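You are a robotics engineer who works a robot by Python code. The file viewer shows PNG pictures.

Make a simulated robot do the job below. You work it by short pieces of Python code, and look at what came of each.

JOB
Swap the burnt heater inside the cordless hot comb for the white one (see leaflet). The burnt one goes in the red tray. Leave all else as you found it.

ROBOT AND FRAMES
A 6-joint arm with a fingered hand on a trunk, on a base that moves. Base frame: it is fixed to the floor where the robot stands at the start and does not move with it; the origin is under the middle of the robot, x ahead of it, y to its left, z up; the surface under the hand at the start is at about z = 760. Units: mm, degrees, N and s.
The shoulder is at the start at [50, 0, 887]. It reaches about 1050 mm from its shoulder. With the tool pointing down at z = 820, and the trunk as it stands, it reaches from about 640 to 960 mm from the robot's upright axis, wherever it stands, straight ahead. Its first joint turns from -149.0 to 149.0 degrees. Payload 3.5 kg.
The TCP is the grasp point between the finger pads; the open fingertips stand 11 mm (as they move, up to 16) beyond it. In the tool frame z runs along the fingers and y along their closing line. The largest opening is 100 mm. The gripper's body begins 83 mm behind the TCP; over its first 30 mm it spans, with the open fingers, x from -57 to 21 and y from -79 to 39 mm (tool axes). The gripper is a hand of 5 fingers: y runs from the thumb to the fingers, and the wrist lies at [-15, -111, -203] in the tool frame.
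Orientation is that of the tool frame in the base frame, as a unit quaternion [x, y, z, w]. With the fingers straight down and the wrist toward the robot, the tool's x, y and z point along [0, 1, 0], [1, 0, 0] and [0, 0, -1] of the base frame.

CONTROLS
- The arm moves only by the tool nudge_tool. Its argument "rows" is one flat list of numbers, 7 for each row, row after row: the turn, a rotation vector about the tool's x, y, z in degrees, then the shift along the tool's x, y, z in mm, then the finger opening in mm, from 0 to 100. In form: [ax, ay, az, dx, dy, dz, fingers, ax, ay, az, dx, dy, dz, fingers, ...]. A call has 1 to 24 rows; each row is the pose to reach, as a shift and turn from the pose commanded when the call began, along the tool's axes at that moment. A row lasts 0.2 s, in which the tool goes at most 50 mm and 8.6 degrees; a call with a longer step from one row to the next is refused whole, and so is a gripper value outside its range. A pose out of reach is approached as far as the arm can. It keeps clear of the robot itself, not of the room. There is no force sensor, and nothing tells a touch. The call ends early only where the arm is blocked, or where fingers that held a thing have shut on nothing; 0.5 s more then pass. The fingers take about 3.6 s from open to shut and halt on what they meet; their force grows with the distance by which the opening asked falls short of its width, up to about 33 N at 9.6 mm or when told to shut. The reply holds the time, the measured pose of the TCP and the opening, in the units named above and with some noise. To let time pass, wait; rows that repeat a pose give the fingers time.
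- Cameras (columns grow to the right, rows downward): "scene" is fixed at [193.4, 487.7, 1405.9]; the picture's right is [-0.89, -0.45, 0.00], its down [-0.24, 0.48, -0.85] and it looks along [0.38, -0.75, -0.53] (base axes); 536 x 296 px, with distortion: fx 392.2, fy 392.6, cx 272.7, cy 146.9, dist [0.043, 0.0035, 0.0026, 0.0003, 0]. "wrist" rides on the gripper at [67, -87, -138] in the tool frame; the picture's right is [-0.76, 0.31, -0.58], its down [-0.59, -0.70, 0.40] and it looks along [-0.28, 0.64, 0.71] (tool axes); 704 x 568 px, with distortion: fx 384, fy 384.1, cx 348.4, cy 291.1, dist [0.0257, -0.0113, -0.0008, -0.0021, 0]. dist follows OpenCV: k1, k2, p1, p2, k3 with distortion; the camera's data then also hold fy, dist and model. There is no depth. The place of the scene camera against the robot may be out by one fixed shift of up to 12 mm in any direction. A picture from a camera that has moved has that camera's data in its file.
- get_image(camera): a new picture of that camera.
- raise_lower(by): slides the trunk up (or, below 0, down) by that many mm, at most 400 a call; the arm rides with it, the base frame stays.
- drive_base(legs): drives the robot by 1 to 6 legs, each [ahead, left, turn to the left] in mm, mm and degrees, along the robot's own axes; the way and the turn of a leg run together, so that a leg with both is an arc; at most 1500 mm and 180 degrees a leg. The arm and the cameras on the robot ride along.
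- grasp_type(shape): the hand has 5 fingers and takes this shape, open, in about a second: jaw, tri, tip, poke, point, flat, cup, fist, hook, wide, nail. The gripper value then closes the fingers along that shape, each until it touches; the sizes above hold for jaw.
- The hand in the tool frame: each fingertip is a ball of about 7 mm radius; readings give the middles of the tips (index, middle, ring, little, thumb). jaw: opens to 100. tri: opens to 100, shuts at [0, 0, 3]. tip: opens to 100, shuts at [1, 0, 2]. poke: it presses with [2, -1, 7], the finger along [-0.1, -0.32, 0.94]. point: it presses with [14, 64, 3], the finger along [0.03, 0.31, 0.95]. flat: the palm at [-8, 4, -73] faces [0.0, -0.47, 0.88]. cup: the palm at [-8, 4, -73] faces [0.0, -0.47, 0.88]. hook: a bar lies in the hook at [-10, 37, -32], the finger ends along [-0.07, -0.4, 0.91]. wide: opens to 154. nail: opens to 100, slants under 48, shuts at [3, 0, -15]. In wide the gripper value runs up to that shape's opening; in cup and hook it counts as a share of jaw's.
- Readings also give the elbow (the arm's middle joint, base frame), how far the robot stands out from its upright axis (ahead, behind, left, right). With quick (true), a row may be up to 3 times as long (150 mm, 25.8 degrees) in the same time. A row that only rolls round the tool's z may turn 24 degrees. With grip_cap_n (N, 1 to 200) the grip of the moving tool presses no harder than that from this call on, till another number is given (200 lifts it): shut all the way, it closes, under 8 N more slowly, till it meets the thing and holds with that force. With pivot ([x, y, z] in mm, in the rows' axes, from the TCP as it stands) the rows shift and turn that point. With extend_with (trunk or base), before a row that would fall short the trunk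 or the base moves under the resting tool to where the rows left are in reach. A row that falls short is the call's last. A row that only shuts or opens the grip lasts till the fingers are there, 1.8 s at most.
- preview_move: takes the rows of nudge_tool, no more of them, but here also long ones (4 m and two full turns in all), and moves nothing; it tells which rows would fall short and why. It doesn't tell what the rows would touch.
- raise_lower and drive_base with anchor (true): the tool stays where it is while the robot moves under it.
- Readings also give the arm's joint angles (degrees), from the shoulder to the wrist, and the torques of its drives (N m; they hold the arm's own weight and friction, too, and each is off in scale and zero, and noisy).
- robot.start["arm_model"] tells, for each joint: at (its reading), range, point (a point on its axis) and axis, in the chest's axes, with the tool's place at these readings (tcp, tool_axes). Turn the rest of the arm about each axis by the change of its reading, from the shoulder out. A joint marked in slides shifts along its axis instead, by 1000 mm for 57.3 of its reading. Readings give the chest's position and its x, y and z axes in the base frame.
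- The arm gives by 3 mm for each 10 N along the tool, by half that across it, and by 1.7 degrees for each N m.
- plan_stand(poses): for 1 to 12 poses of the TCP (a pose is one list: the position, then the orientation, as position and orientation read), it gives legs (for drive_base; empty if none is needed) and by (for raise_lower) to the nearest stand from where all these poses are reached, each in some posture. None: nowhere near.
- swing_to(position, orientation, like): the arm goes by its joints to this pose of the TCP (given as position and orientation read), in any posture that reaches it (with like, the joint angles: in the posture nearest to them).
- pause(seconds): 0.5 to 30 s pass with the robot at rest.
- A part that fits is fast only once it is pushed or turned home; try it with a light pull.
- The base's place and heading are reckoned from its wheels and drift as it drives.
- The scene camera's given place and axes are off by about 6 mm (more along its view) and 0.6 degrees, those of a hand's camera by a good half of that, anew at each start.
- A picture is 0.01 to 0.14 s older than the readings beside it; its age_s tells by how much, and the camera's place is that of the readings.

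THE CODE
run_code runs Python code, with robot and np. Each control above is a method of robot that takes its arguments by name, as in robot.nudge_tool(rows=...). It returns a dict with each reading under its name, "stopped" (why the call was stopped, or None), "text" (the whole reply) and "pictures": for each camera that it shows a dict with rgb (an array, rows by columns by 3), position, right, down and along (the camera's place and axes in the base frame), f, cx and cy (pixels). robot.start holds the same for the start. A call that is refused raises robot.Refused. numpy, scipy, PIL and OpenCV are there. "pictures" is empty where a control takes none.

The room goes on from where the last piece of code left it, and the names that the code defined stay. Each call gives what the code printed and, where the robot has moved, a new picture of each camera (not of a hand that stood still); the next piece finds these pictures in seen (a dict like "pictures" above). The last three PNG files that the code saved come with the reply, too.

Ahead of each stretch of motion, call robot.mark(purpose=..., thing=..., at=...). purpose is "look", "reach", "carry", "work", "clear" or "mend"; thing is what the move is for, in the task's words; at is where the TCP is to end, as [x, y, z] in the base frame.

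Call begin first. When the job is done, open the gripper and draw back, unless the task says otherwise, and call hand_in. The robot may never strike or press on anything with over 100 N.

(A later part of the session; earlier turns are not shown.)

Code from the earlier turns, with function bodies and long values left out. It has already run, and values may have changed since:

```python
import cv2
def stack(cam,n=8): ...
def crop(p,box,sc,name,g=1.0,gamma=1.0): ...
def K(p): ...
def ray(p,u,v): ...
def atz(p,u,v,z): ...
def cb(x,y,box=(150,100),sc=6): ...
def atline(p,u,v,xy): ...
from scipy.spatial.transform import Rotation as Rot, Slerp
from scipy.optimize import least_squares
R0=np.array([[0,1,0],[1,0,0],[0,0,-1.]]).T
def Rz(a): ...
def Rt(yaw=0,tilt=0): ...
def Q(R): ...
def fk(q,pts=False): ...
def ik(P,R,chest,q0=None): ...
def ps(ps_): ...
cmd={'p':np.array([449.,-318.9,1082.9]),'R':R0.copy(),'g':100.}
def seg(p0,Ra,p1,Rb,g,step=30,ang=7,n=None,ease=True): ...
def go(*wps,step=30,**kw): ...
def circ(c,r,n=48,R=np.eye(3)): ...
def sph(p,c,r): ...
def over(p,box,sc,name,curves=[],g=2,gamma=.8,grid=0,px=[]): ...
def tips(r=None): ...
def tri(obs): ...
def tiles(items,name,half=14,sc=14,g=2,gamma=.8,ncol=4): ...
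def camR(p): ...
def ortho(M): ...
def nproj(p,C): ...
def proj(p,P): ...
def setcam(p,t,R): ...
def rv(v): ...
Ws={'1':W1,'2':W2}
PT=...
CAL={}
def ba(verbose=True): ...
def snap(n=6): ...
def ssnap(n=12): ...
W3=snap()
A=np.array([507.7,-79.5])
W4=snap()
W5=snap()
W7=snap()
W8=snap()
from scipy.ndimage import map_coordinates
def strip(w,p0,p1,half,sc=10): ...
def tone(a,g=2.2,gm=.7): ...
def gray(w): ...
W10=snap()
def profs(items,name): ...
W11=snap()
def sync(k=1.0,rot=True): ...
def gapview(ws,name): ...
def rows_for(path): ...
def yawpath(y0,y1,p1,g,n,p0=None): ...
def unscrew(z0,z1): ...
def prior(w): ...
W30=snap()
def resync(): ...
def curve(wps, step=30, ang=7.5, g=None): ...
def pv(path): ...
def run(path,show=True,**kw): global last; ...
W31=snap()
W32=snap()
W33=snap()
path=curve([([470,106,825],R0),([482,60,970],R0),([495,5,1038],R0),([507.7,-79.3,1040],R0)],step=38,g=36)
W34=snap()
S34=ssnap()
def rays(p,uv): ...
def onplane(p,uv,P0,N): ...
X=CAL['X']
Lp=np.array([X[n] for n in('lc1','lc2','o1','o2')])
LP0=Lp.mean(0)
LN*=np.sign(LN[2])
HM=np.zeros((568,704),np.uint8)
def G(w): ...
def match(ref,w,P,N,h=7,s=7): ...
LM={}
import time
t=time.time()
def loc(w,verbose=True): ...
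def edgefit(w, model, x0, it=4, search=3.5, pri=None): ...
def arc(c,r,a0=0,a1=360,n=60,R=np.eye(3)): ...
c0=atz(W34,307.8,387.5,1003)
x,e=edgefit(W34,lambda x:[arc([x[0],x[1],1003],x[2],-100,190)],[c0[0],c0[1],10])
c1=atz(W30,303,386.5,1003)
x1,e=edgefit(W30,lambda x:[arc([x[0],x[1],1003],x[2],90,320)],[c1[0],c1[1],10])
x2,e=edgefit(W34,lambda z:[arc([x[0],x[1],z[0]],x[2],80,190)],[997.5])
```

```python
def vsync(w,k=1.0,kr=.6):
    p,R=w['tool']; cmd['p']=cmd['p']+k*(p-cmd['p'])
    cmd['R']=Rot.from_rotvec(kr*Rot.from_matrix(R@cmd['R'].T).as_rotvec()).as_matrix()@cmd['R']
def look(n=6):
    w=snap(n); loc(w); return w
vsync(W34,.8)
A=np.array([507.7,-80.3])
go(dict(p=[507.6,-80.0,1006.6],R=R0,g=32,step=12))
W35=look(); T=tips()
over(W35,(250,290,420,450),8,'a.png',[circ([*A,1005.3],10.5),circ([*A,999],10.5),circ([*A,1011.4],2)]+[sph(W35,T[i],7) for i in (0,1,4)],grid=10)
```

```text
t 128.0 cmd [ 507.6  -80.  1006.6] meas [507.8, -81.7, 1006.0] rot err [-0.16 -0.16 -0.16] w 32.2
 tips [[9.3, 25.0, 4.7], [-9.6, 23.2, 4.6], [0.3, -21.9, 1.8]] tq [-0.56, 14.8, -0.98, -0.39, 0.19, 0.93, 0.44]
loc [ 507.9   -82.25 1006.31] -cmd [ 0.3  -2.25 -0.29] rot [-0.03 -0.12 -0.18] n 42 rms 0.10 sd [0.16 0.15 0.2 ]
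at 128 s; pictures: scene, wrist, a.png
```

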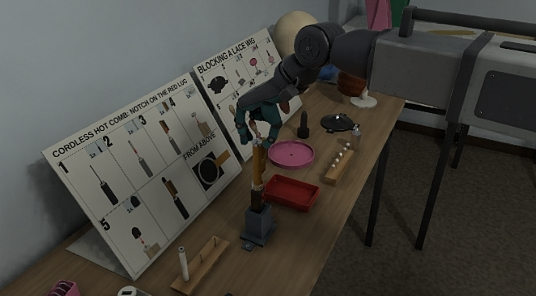

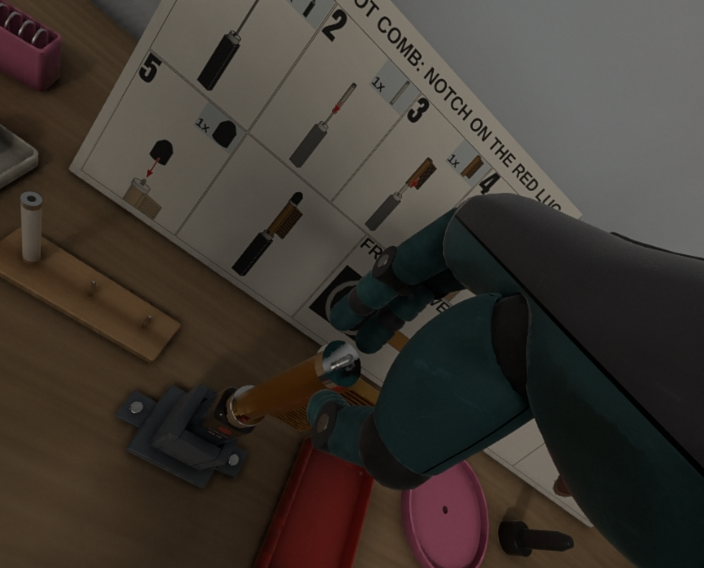

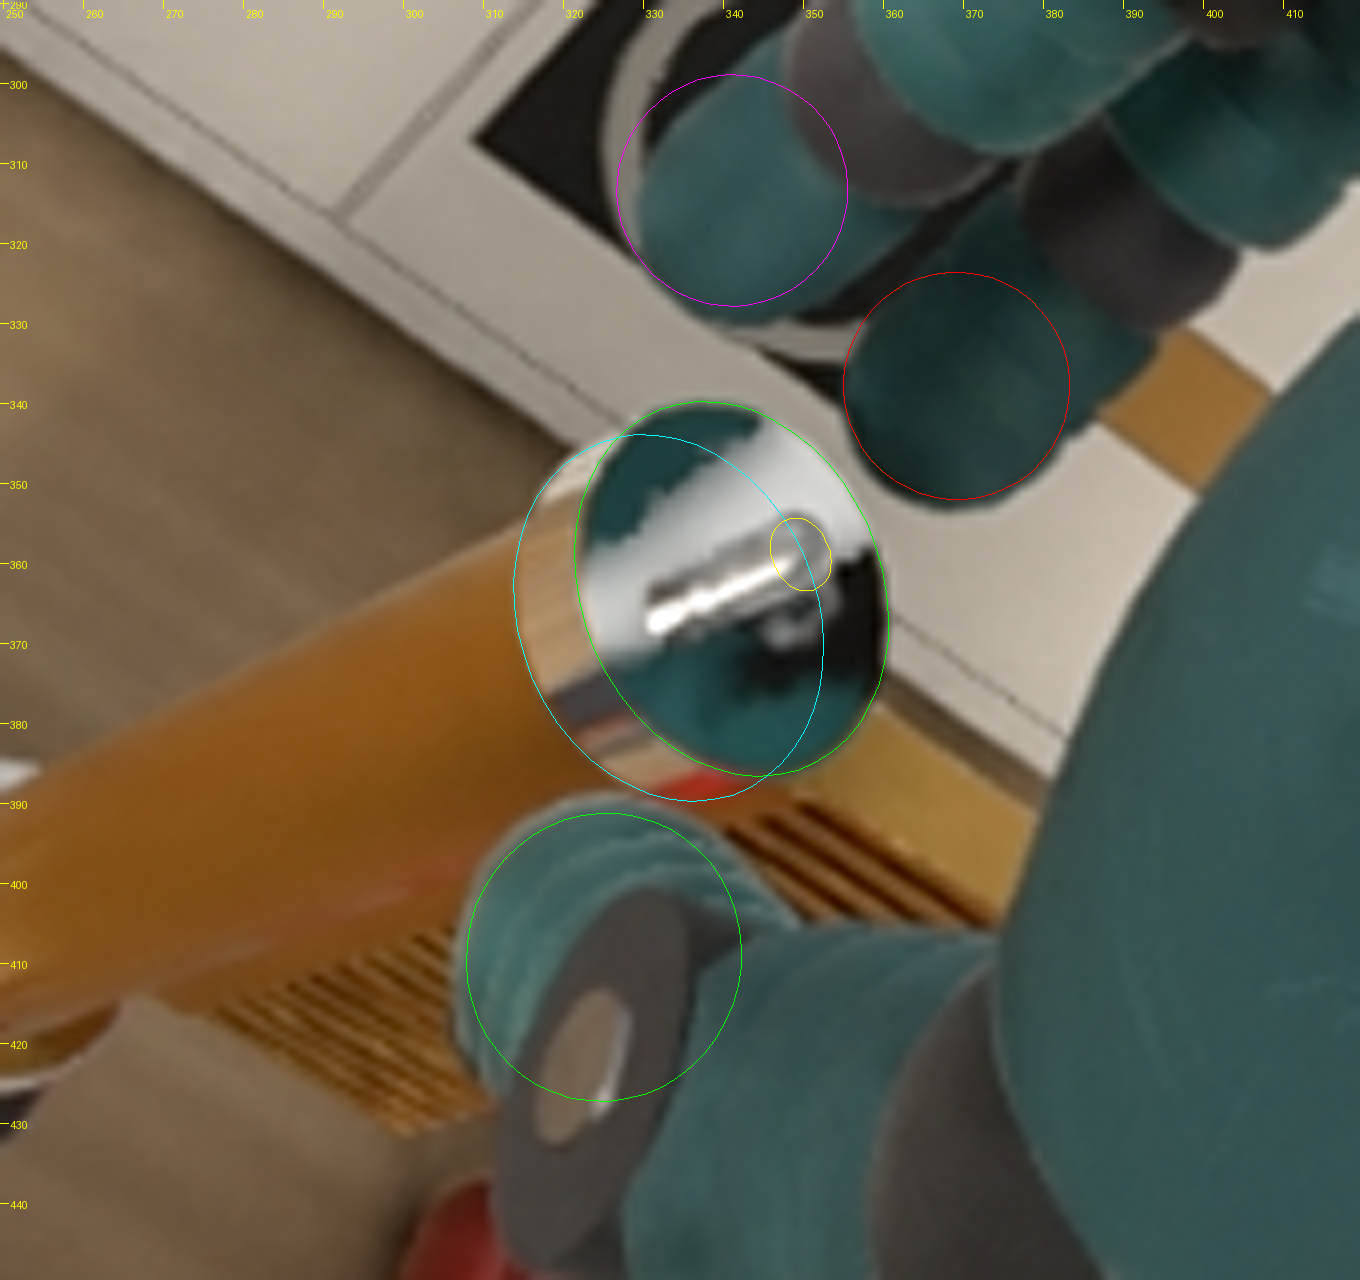

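```python
vsync(W35,.8)
go(dict(p=[507.6,-80.2,1006.0],R=R0,g=26,n=1),dict(g=0),grip_cap_n=8)
W36=look(); T=tips()
wm=lambda c:[circ([c[0],c[1],c[2]],10.5),circ([c[0],c[1],c[2]-6.2],10.5)]
over(W36,(250,290,420,450),8,'a.png',wm([*A,1005.3])+[circ([*A,1011.4],2)]+[sph(W36,T[i],7) for i in (0,1,4)],grid=10)
```

```text
t 129.9 cmd [ 507.6  -80.2 1006. ] meas [507.2, -80.9, 1006.4] rot err [-0.16 -0.16 -0.16] w 14.3
 tips [[8.6, 13.4, 2.9], [-7.5, 13.9, 3.6], [0.6, -14.9, 2.5]] tq [-0.45, 14.16, -0.76, -0.01, 0.25, 1.01, 0.44]
loc [ 508.37  -80.32 1006.55] -cmd [ 0.77 -0.12  0.55] rot [-0.08 -0.14 -0.21] n 42 rms 0.09 sd [0.16 0.16 0.2 ]
at 130 s; pictures: scene, wrist, a.png
```

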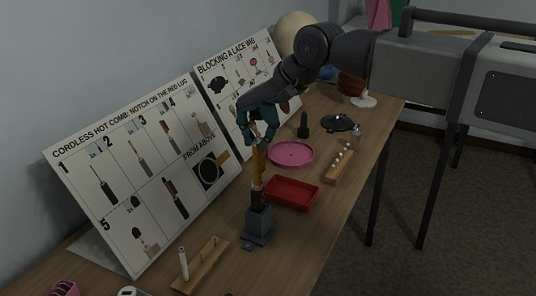

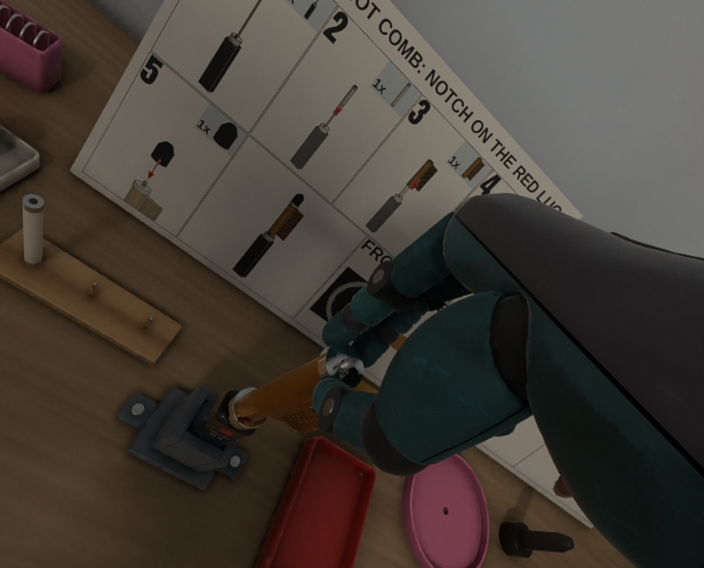

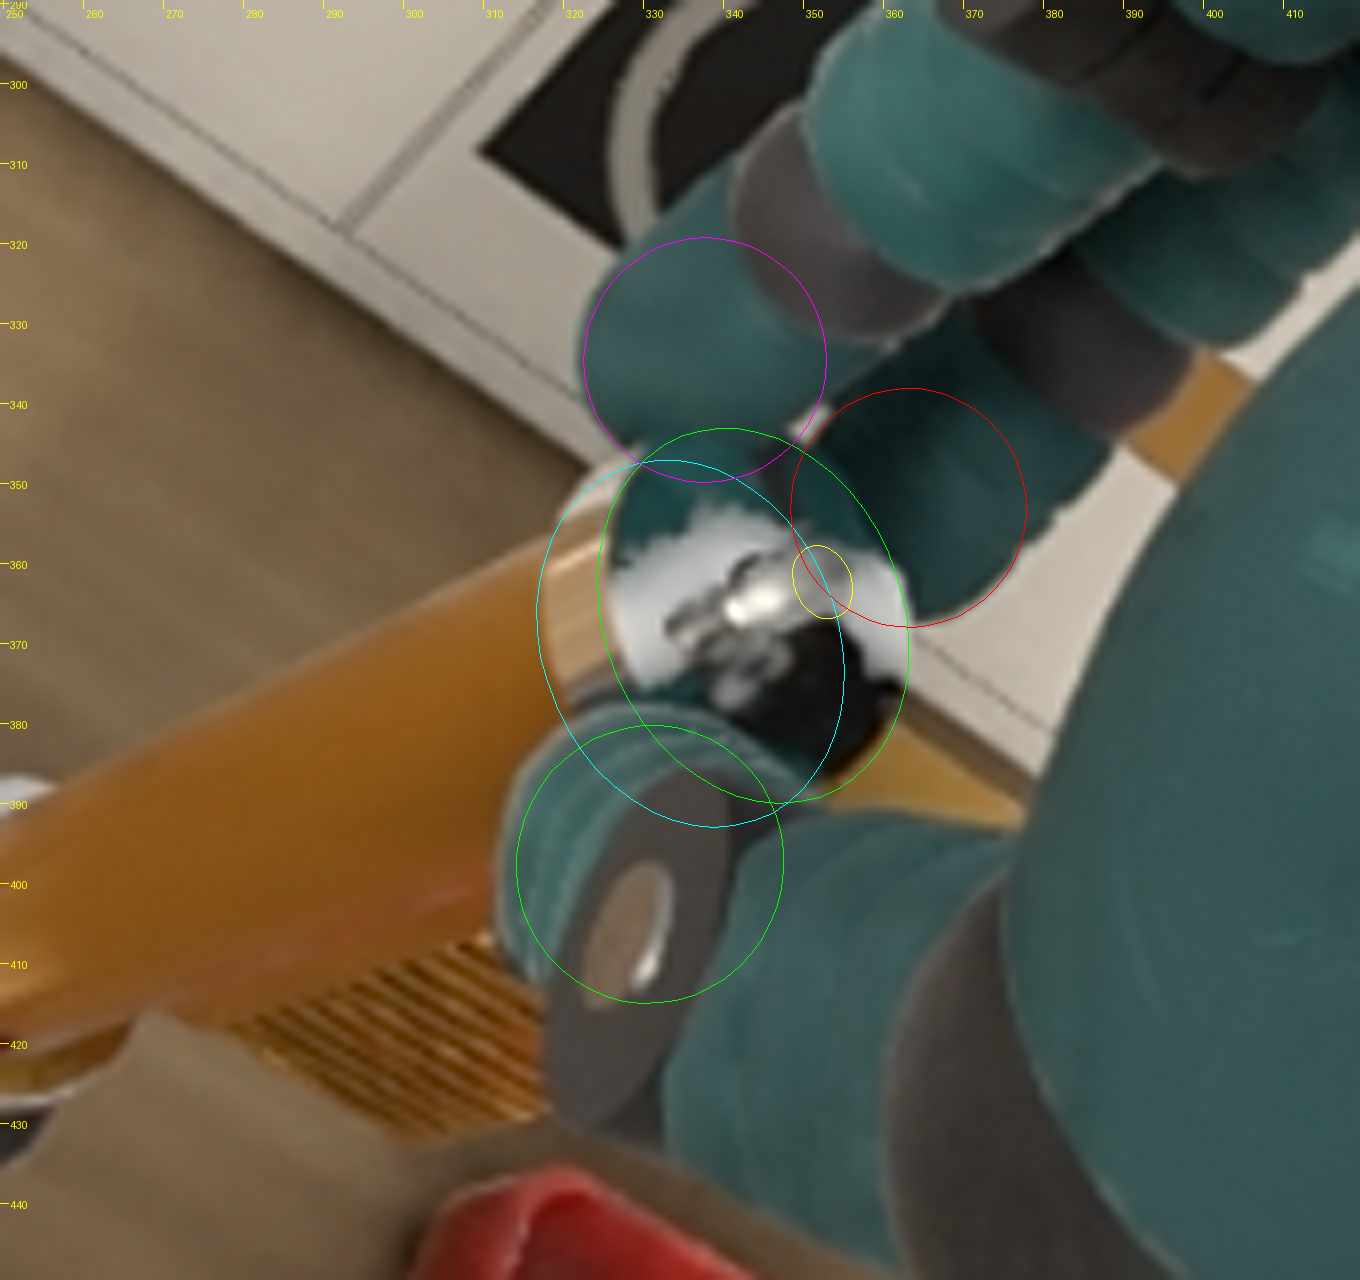

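```python
robot.mark(purpose='carry',thing='washer of the hot comb',at=[480,50,771])
go(dict(d=[0,0,16],n=4,ease=False),dict(d=[0,0,18],n=2,ease=False))
W37=look(); S37=ssnap()
over(W37,(230,310,400,450),8,'a.png',wm(W37['tool'][0]+[-.6,-.3,-1.2])+[circ([*A,1011.4],2),circ([*A,999],9)],grid=10)
over(S37,(225,90,295,200),10,'b.png',[circ([*A,999],9),circ([*A,1011.4],2),circ([*A,900],13)],grid=10)
```

```text
t 131.5 cmd [ 507.6  -80.2 1040. ] meas [507.4, -79.6, 1038.9] rot err [-0.16 -0.16 -0.16] w 14.1
 tips [[8.8, 13.2, 4.5], [-9.1, 12.6, 4.2], [1.1, -14.2, 2.7]] tq [-0.63, 13.94, -1.17, 1.0, 0.22, 0.98, 0.46]
loc [ 507.83  -80.5  1039.69] -cmd [ 0.23 -0.3  -0.31] rot [-0.07 -0.16 -0.21] n 45 rms 0.07 sd [0.2  0.18 0.21]
at 132 s; pictures: scene, wrist, a.png, b.png
```

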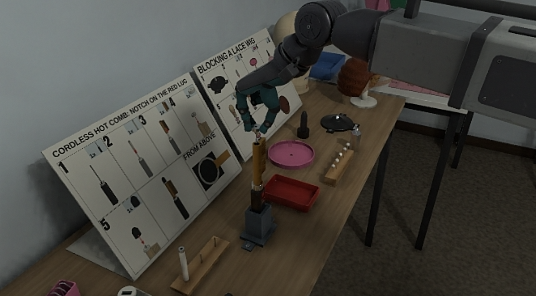

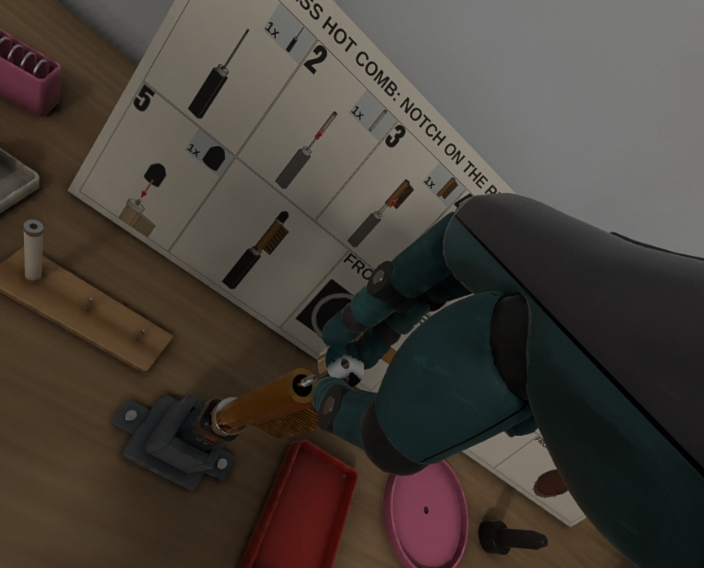

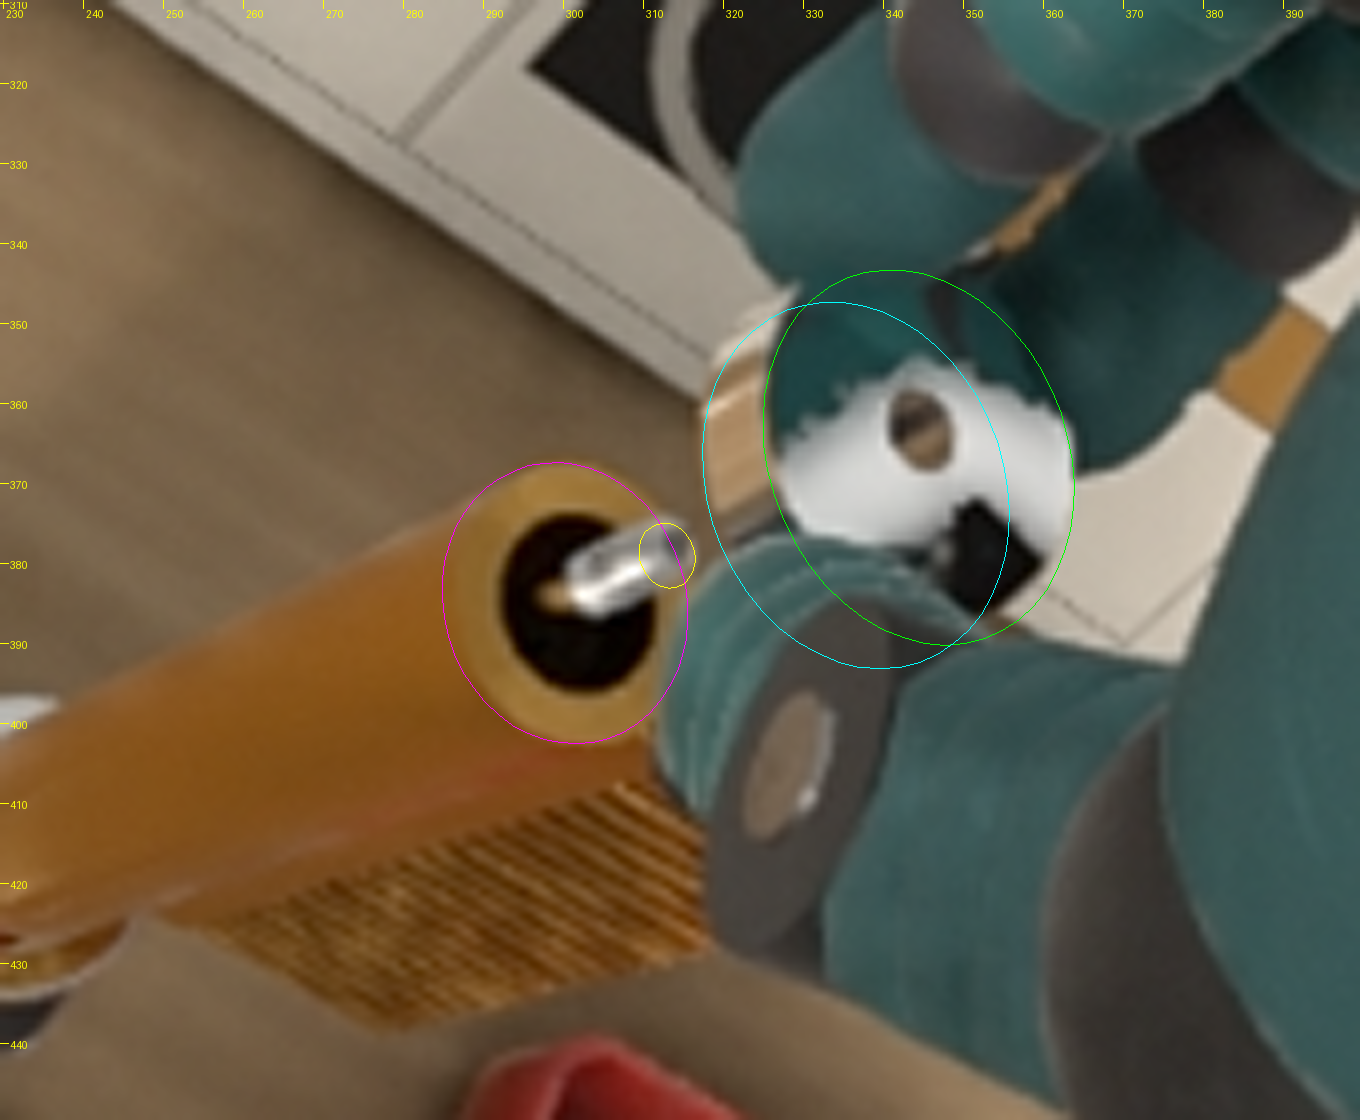

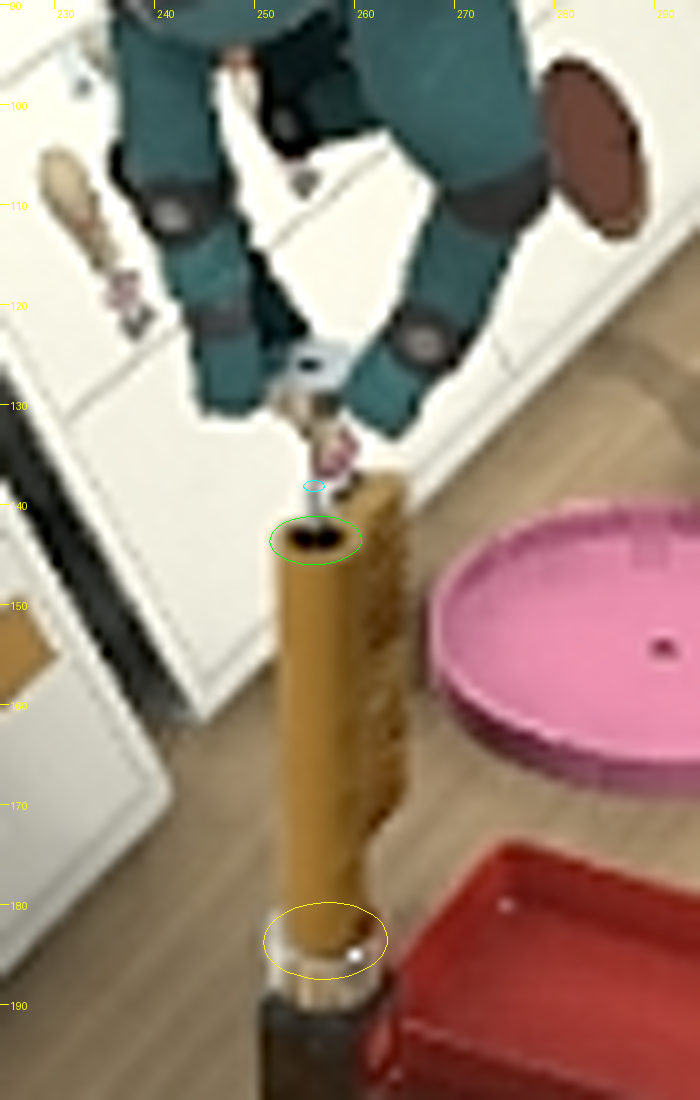

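```python
cmd['R']=rv([-.05,-.12,-.18])@cmd['R']
robot.mark(purpose='carry',thing='washer of the hot comb',at=[485,52,771])
path=curve([([497,-10,1035],R0),([487,45,950],R0),([485,52,860],R0),([485,52,790],R0)],step=35)
path+=seg(path[-1][0],R0,[485,52,777],R0,0,n=2)+seg([485,52,777],R0,[485,52,771.2],R0,0,n=3)
print(pv(path)); run(path)
W38=look()
over(W38,(230,290,420,450),7,'a.png',wm(W38['tool'][0]+[0,.5,-1.2]),g=3,grid=10)
```

```text
every row is in reach
t 134.8 cmd [485.   52.  771.2] meas [482.1, 52.1, 771.4] rot err [-0.24  0.24  0.32] w 14.0
 tips [[9.0, 13.1, 2.9], [-9.1, 12.6, 4.2], [0.1, -15.2, 2.8]] tq [-0.34, 12.88, -0.94, -8.28, 0.11, 0.64, 0.38]
loc [483.56  51.29 772.2 ] -cmd [-1.44 -0.71  1.  ] rot [-0.14  0.23  0.21] n 6 rms 0.21 sd [0.52 0.47 0.52]
at 135 s; pictures: scene, wrist, a.png
```

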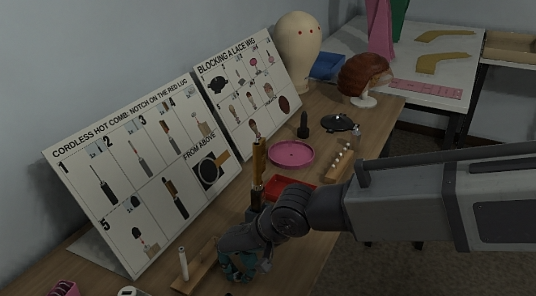

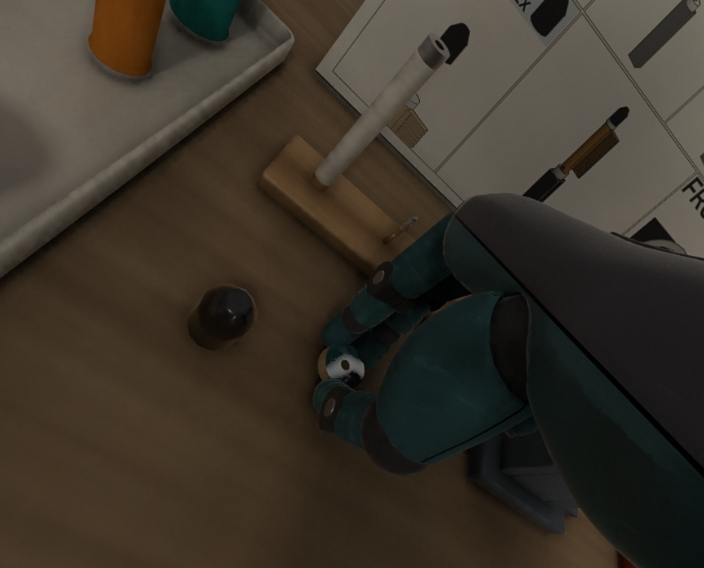

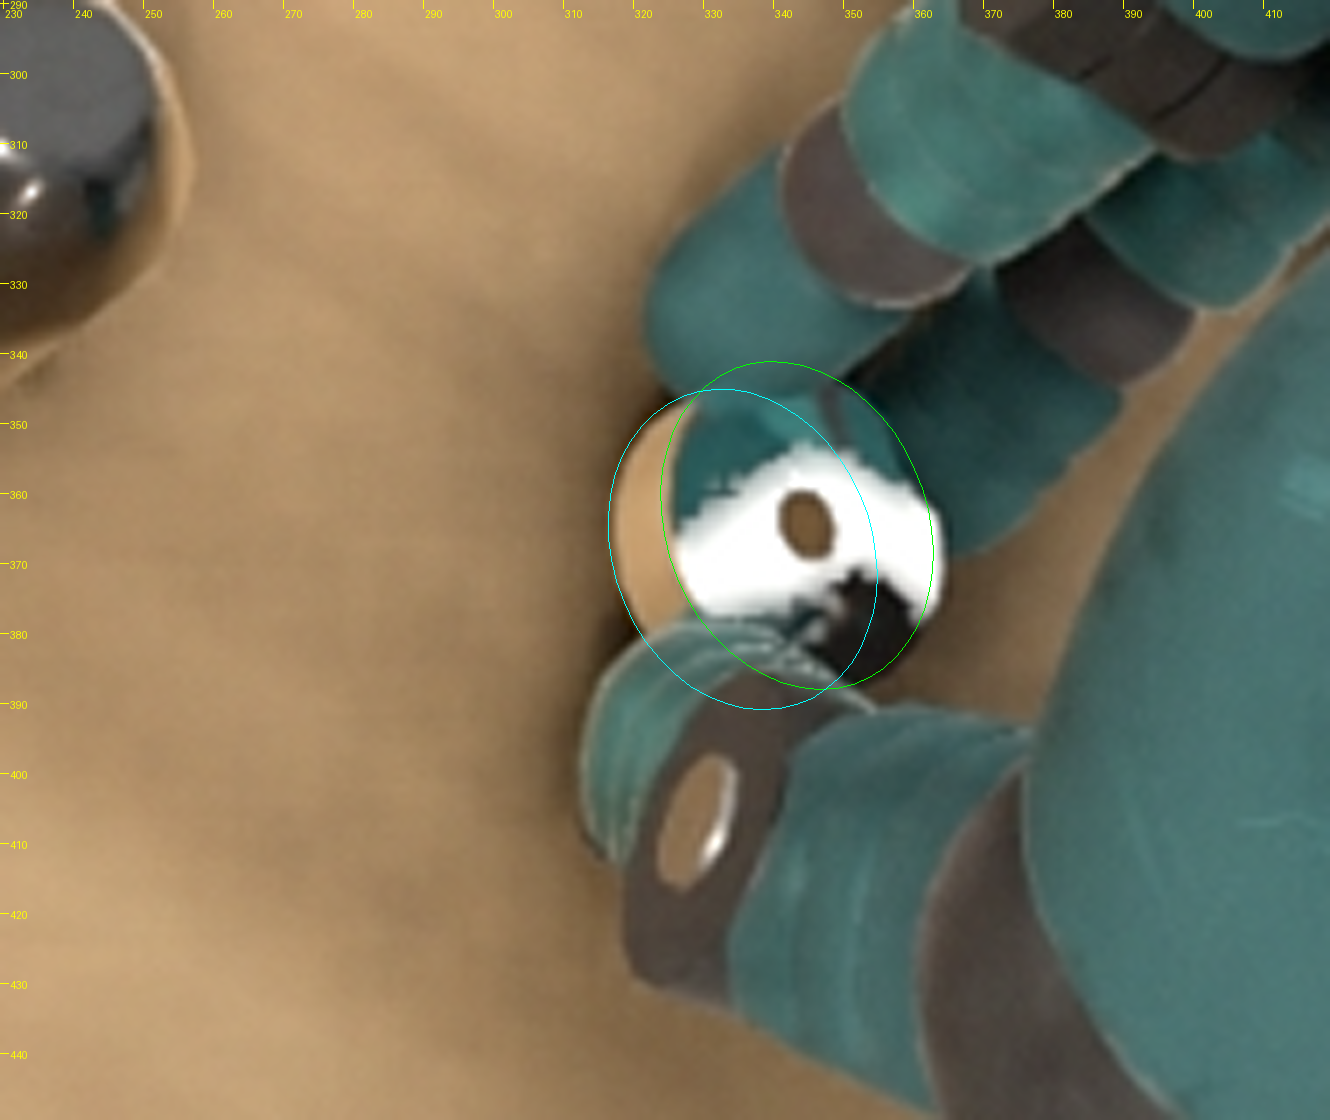

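```python
robot.mark(purpose='clear',thing='washer of the hot comb',at=[485,52,772])
go(dict(d=[0,0,.8],g=32,n=1),dict(g=32))
W39=look()
over(W39,(230,290,420,450),7,'a.png',wm([*(W39['tool'][0][:2]),766.5]),g=3,grid=10)
```

```text
t 136.7 cmd [485.  52. 772.] meas [481.8, 52.0, 771.0] rot err [-0.24  0.41  0.32] w 34.0
 tips [[8.3, 20.2, 3.2], [-9.4, 22.5, 2.3], [1.4, -22.2, 2.3]] tq [-0.52, 13.24, -1.16, -8.81, 0.02, 1.07, 0.46]
loc [483.18  51.19 772.06] -cmd [-1.82 -0.81  0.06] rot [-0.16  0.3   0.2 ] n 6 rms 0.25 sd [0.54 0.48 0.53]
at 137 s; pictures: scene, wrist, a.png
```

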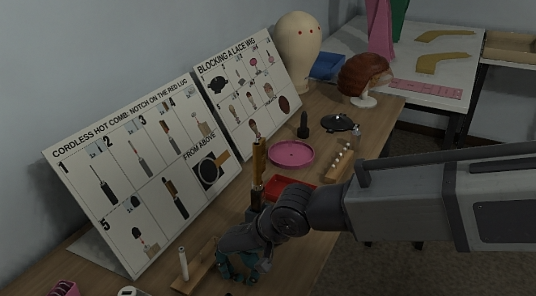

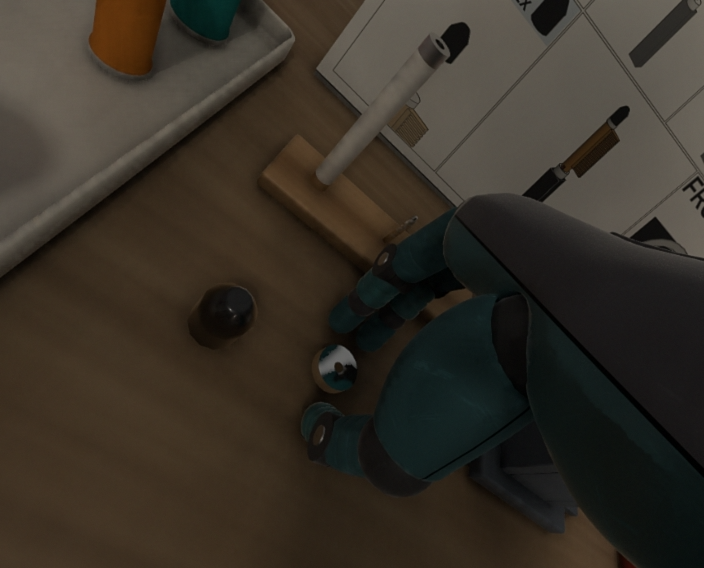

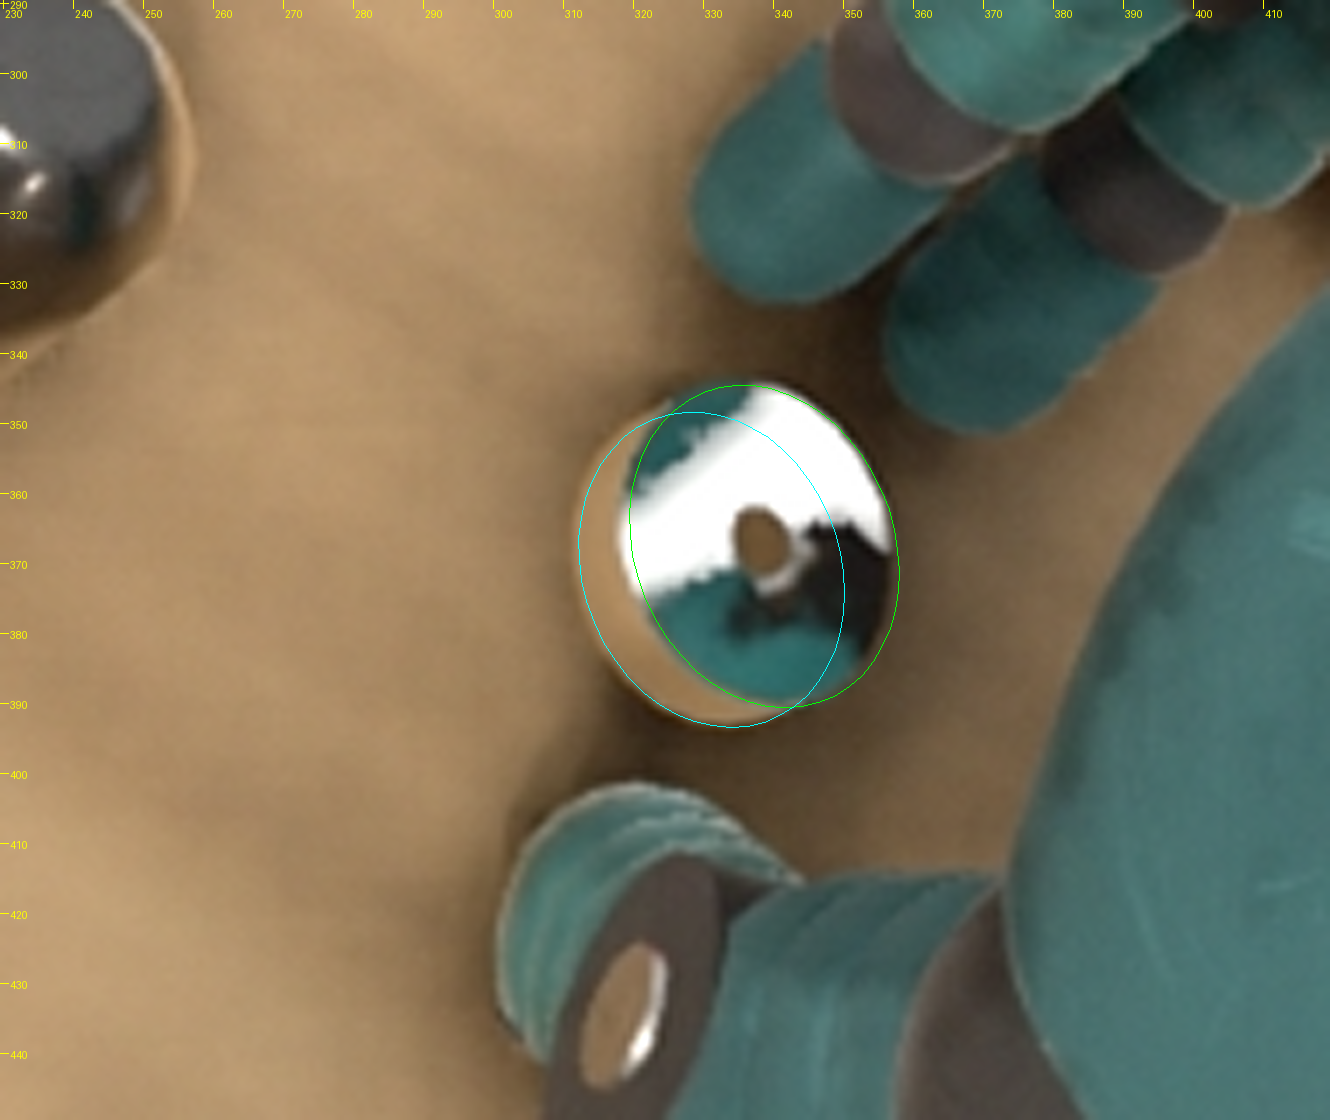

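```python
WASH=atz(W39,338,366.8,766.3); print(WASH)
vsync(W39,.5,.4)
robot.mark(purpose='reach',thing='comb barrel',at=[507.7,-80.3,987])
path=curve([([484,51,820],R0),([488,40,965],Rt(5)),([497,-5,1032],Rt(14)),([507.7,-80,1034],Rt(20))],step=38,g=34)
path+=seg(path[-1][0],Rt(20),[507.7,-80.2,1015],Rt(20),34,n=2)
print(pv(path)); run(path)
W40=look()
x,e=edgefit(W40,lambda x:[arc([x[0],x[1],999],x[2],-60,230)],[*A,9]); print(x,e)
over(W40,(200,290,420,470),6,'a.png',[circ([*A,1011.4],2),circ([*A,999],9),circ([x[0],x[1],999],x[2])],grid=10)
```

```text
[483.02  51.79 766.3 ]
every row is in reach
t 139.7 cmd [ 507.7  -80.2 1015. ] meas [505.3, -80.3, 1015.1] rot err [-0.09  0.07  0.2 ] w 33.8
 tips [[8.8, 24.3, 3.9], [-9.1, 24.9, 3.7], [0.1, -25.3, 4.1]] tq [-0.75, 14.85, -1.07, 0.17, 0.4, 0.72, 0.46]
loc [ 505.2   -79.89 1015.07] -cmd [-2.5   0.31  0.07] rot [-0.03  0.07  0.14] n 28 rms 0.08 sd [0.28 0.24 0.36]
[508.27 -80.88   9.  ] 0.09210899010370327
at 140 s; pictures: scene, wrist, a.png
```

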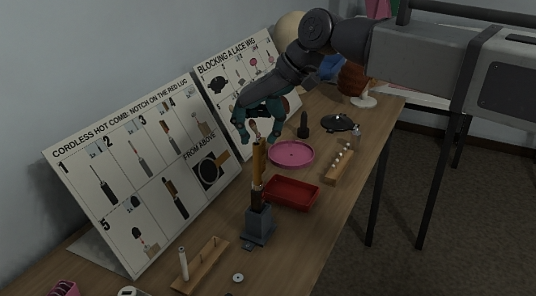

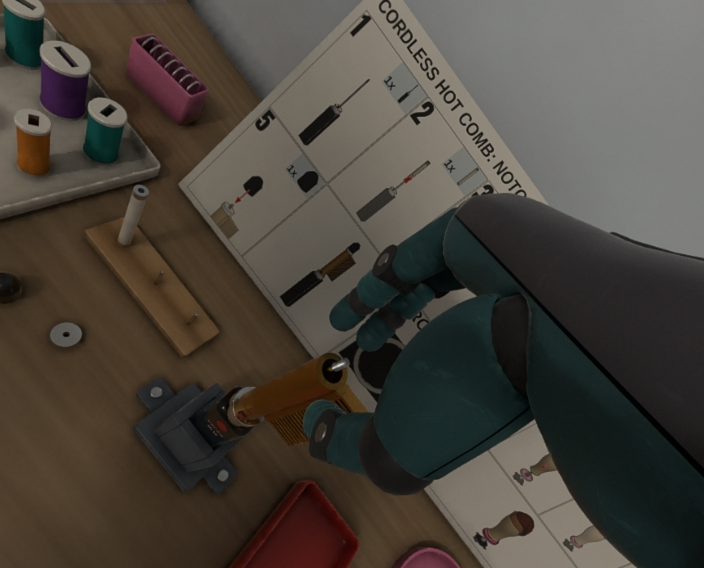

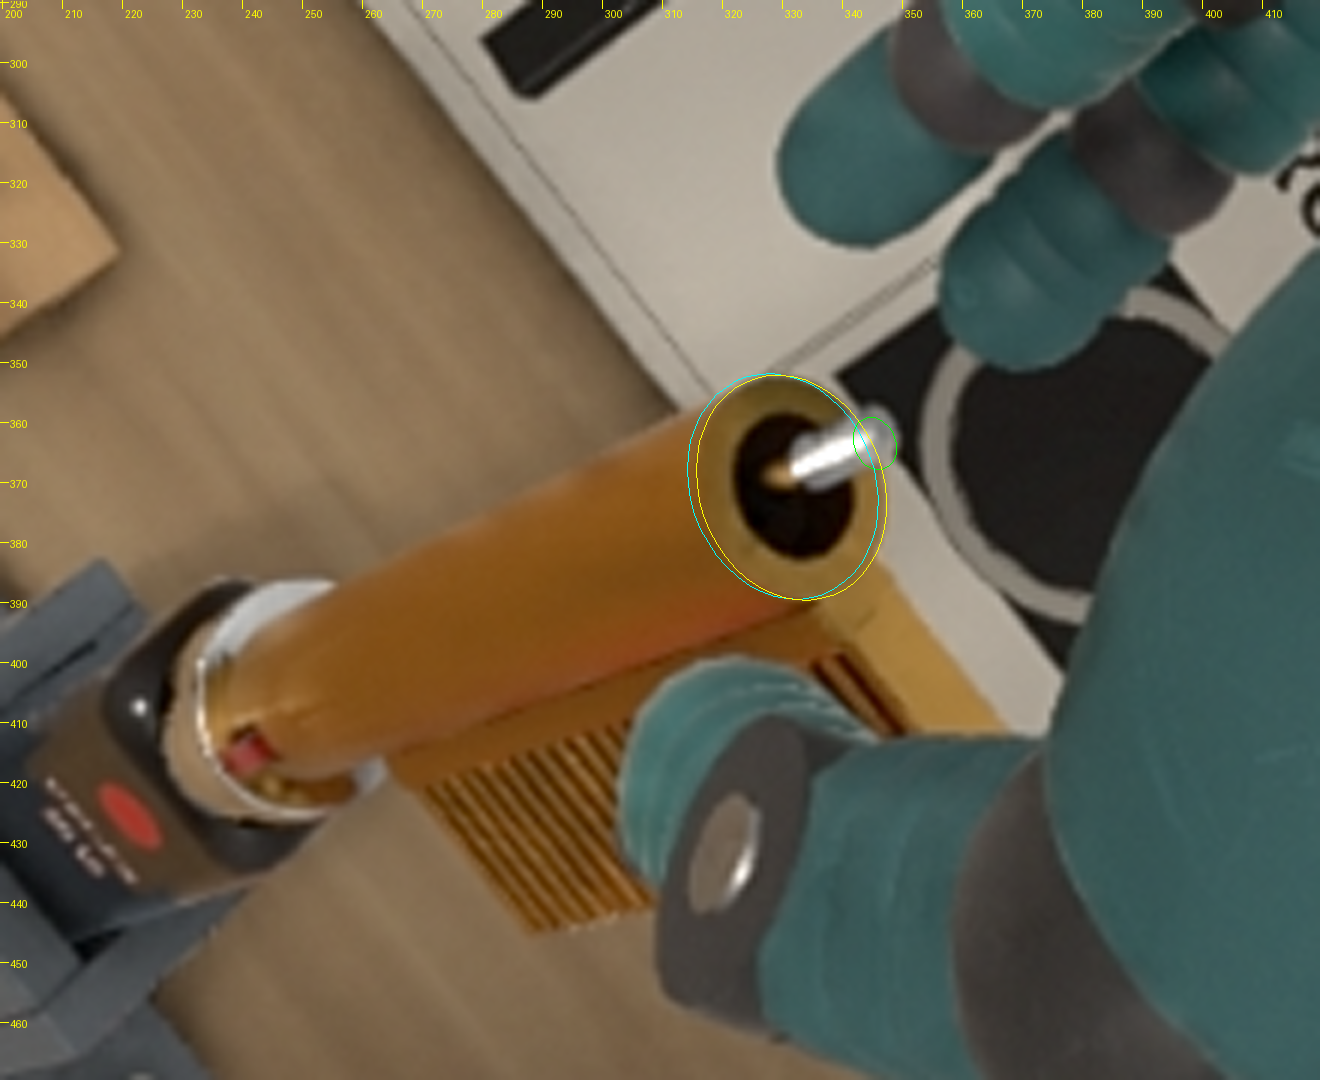

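```python
vsync(W40,.8,.5)
go(dict(p=[507.9,-80.7,987],R=Rt(20),g=28,step=10))
W41=look()
err=np.array([507.9,-80.7,987])-W41['tool'][0]; err[2]=0
if np.linalg.norm(err)>1.0: go(dict(d=err*.8,g=23,n=1),dict(g=0),grip_cap_n=12)
else: go(dict(g=0),grip_cap_n=12)
W42=look(); S42=ssnap()
over(W41,(200,290,420,470),6,'a.png',[circ([*A,1011.4],2),circ([*A,999],9)],grid=10)
over(W42,(200,290,420,470),6,'b.png',[circ([*A,1011.4],2),circ([*A,999],9)],grid=10)
```

```text
t 140.7 cmd [507.9 -80.7 987. ] meas [507.6, -82.5, 986.3] rot err [-0.09  0.07  0.2 ] w 28.1
 tips [[8.7, 21.0, 3.5], [-9.0, 21.4, 4.1], [0.1, -22.0, 3.2]] tq [-0.83, 14.81, -0.99, -1.01, 0.44, 0.87, 0.46]
loc [507.93 -82.48 987.24] -cmd [ 0.03 -1.78  0.24] rot [-0.05  0.05  0.16] n 32 rms 0.15 sd [0.2  0.22 0.33]
t 142.6 cmd [507.88 -79.28 987.  ] meas [509.1, -81.3, 986.9] rot err [-0.09  0.07  0.2 ] w 8.4
 tips [[8.8, 11.5, 2.9], [-8.5, 9.4, 3.2], [0.5, -13.6, 2.0]] tq [-0.6, 14.93, -0.94, -0.95, 0.5, 0.83, 0.43]
loc [509.02 -81.03 987.03] -cmd [ 1.14 -1.76  0.03] rot [-0.06  0.02  0.13] n 31 rms 0.12 sd [0.19 0.2  0.31]
at 143 s; pictures: scene, wrist, a.png, b.png
```

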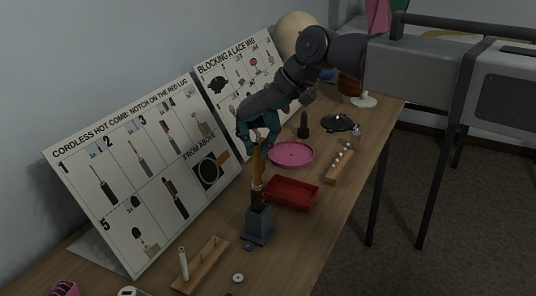

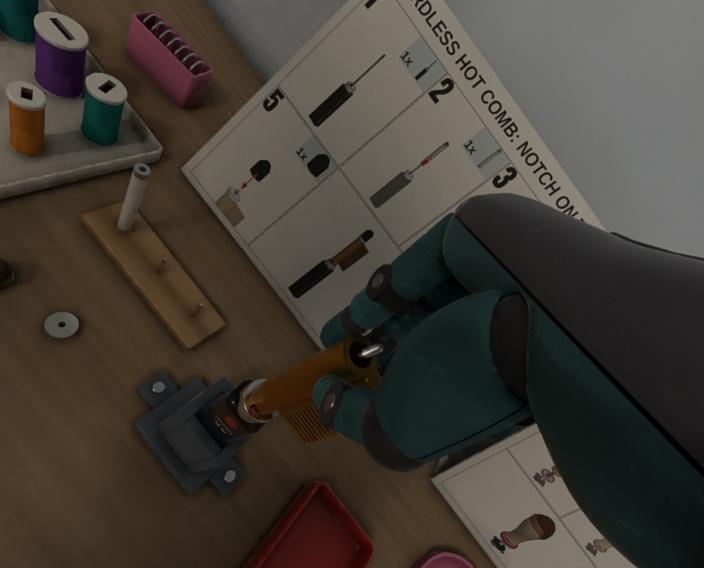

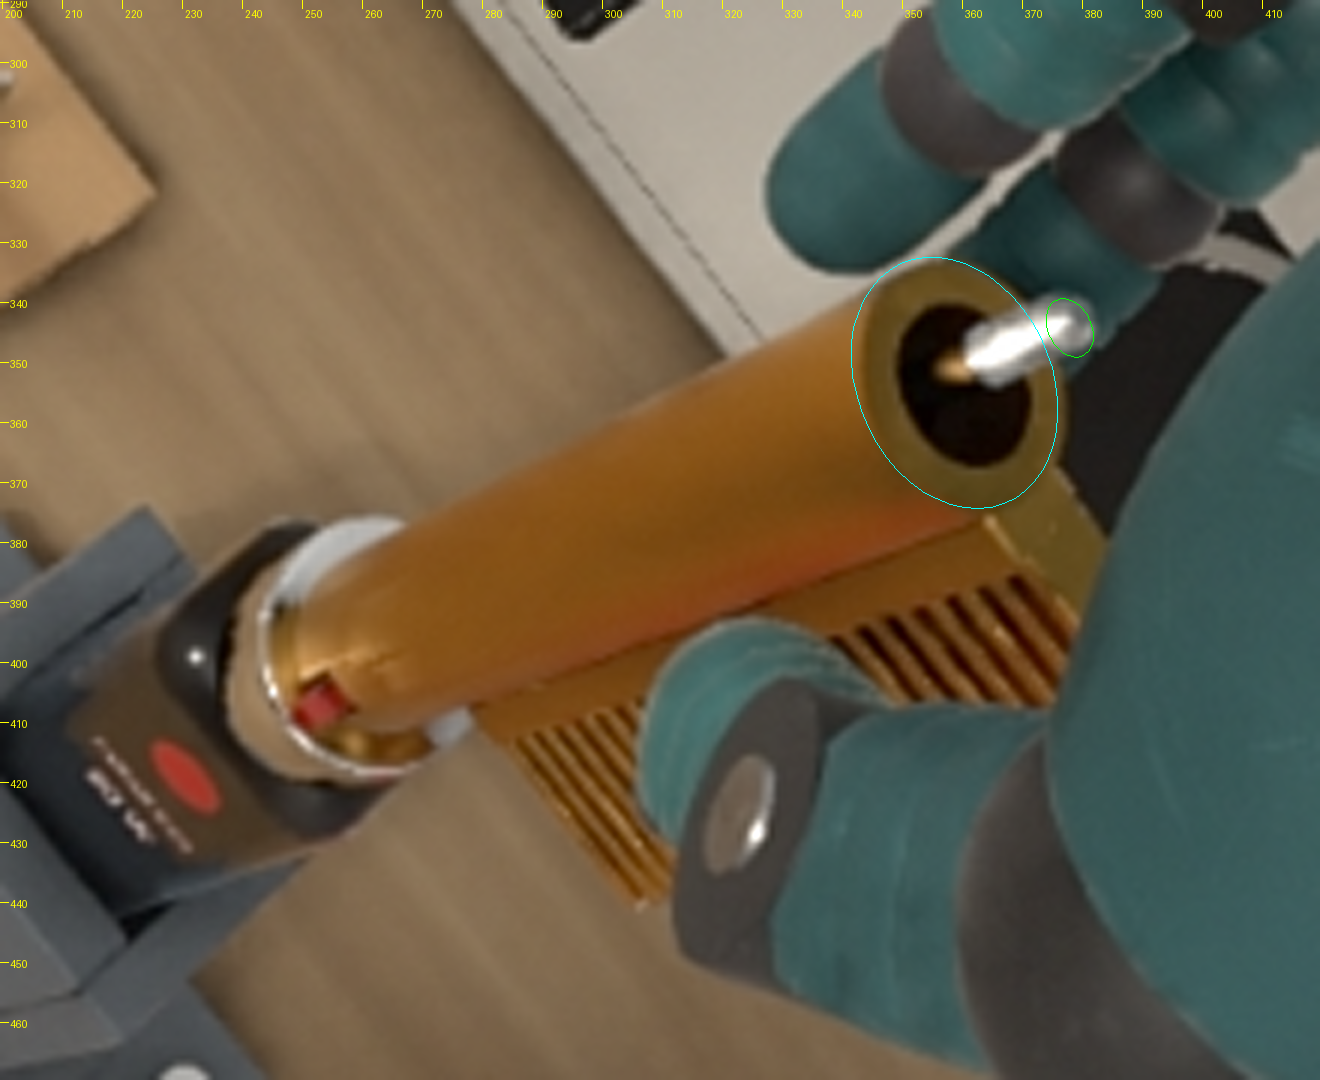

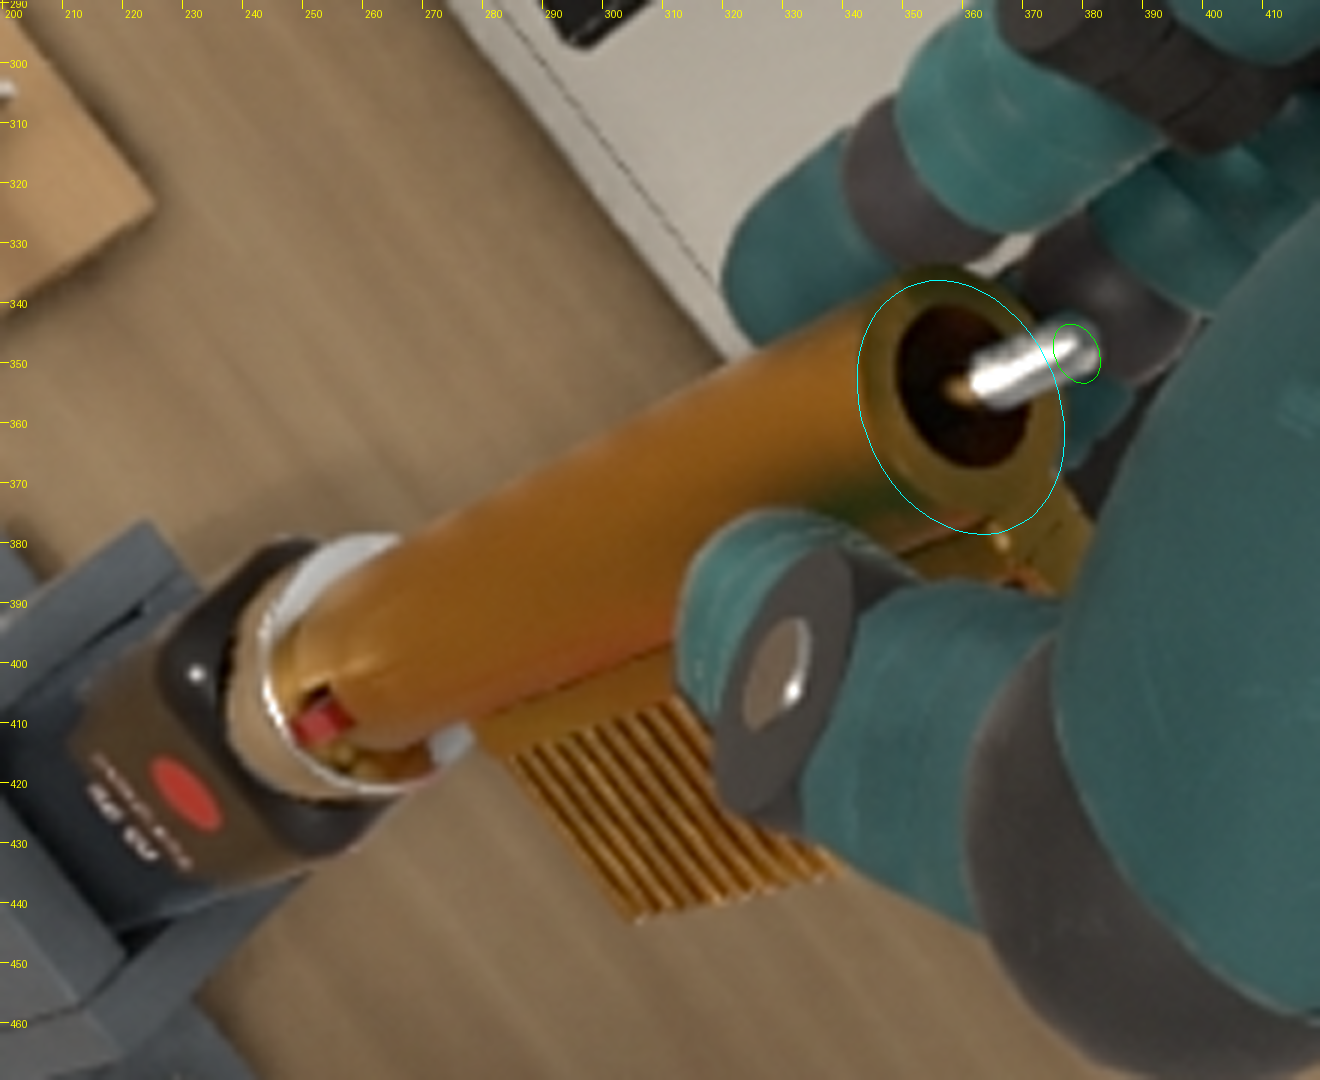

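```python
vsync(W42,1,.5)
robot.mark(purpose='carry',thing='comb barrel',at=[567.7,52,862])
go(dict(p=[508,-80.7,999],n=3,ease=False),dict(p=[507.9,-80.5,1045],n=5,ease=False))
W43=look(); S43=ssnap()
over(W43,(170,290,420,490),6,'a.png',[circ([*A,900],13)],grid=10)
over(S43,(225,90,295,210),10,'b.png',[circ([*A,900],13)],grid=10)
```

```text
t 144.7 cmd [ 507.9  -80.5 1045. ] meas [508.5, -80.1, 1042.9] rot err [-0.06  0.05  0.14] w 7.7
 tips [[8.8, 11.5, 2.9], [-8.5, 9.4, 3.2], [0.6, -13.2, 3.3]] tq [-0.38, 15.13, -1.06, 1.57, 0.62, 0.94, 0.42]
loc [ 508.48  -80.01 1043.64] -cmd [ 0.58  0.49 -1.36] rot [-0.05  0.06  0.06] n 28 rms 0.09 sd [0.35 0.27 0.35]
at 145 s; pictures: scene, wrist, a.png, b.png
```

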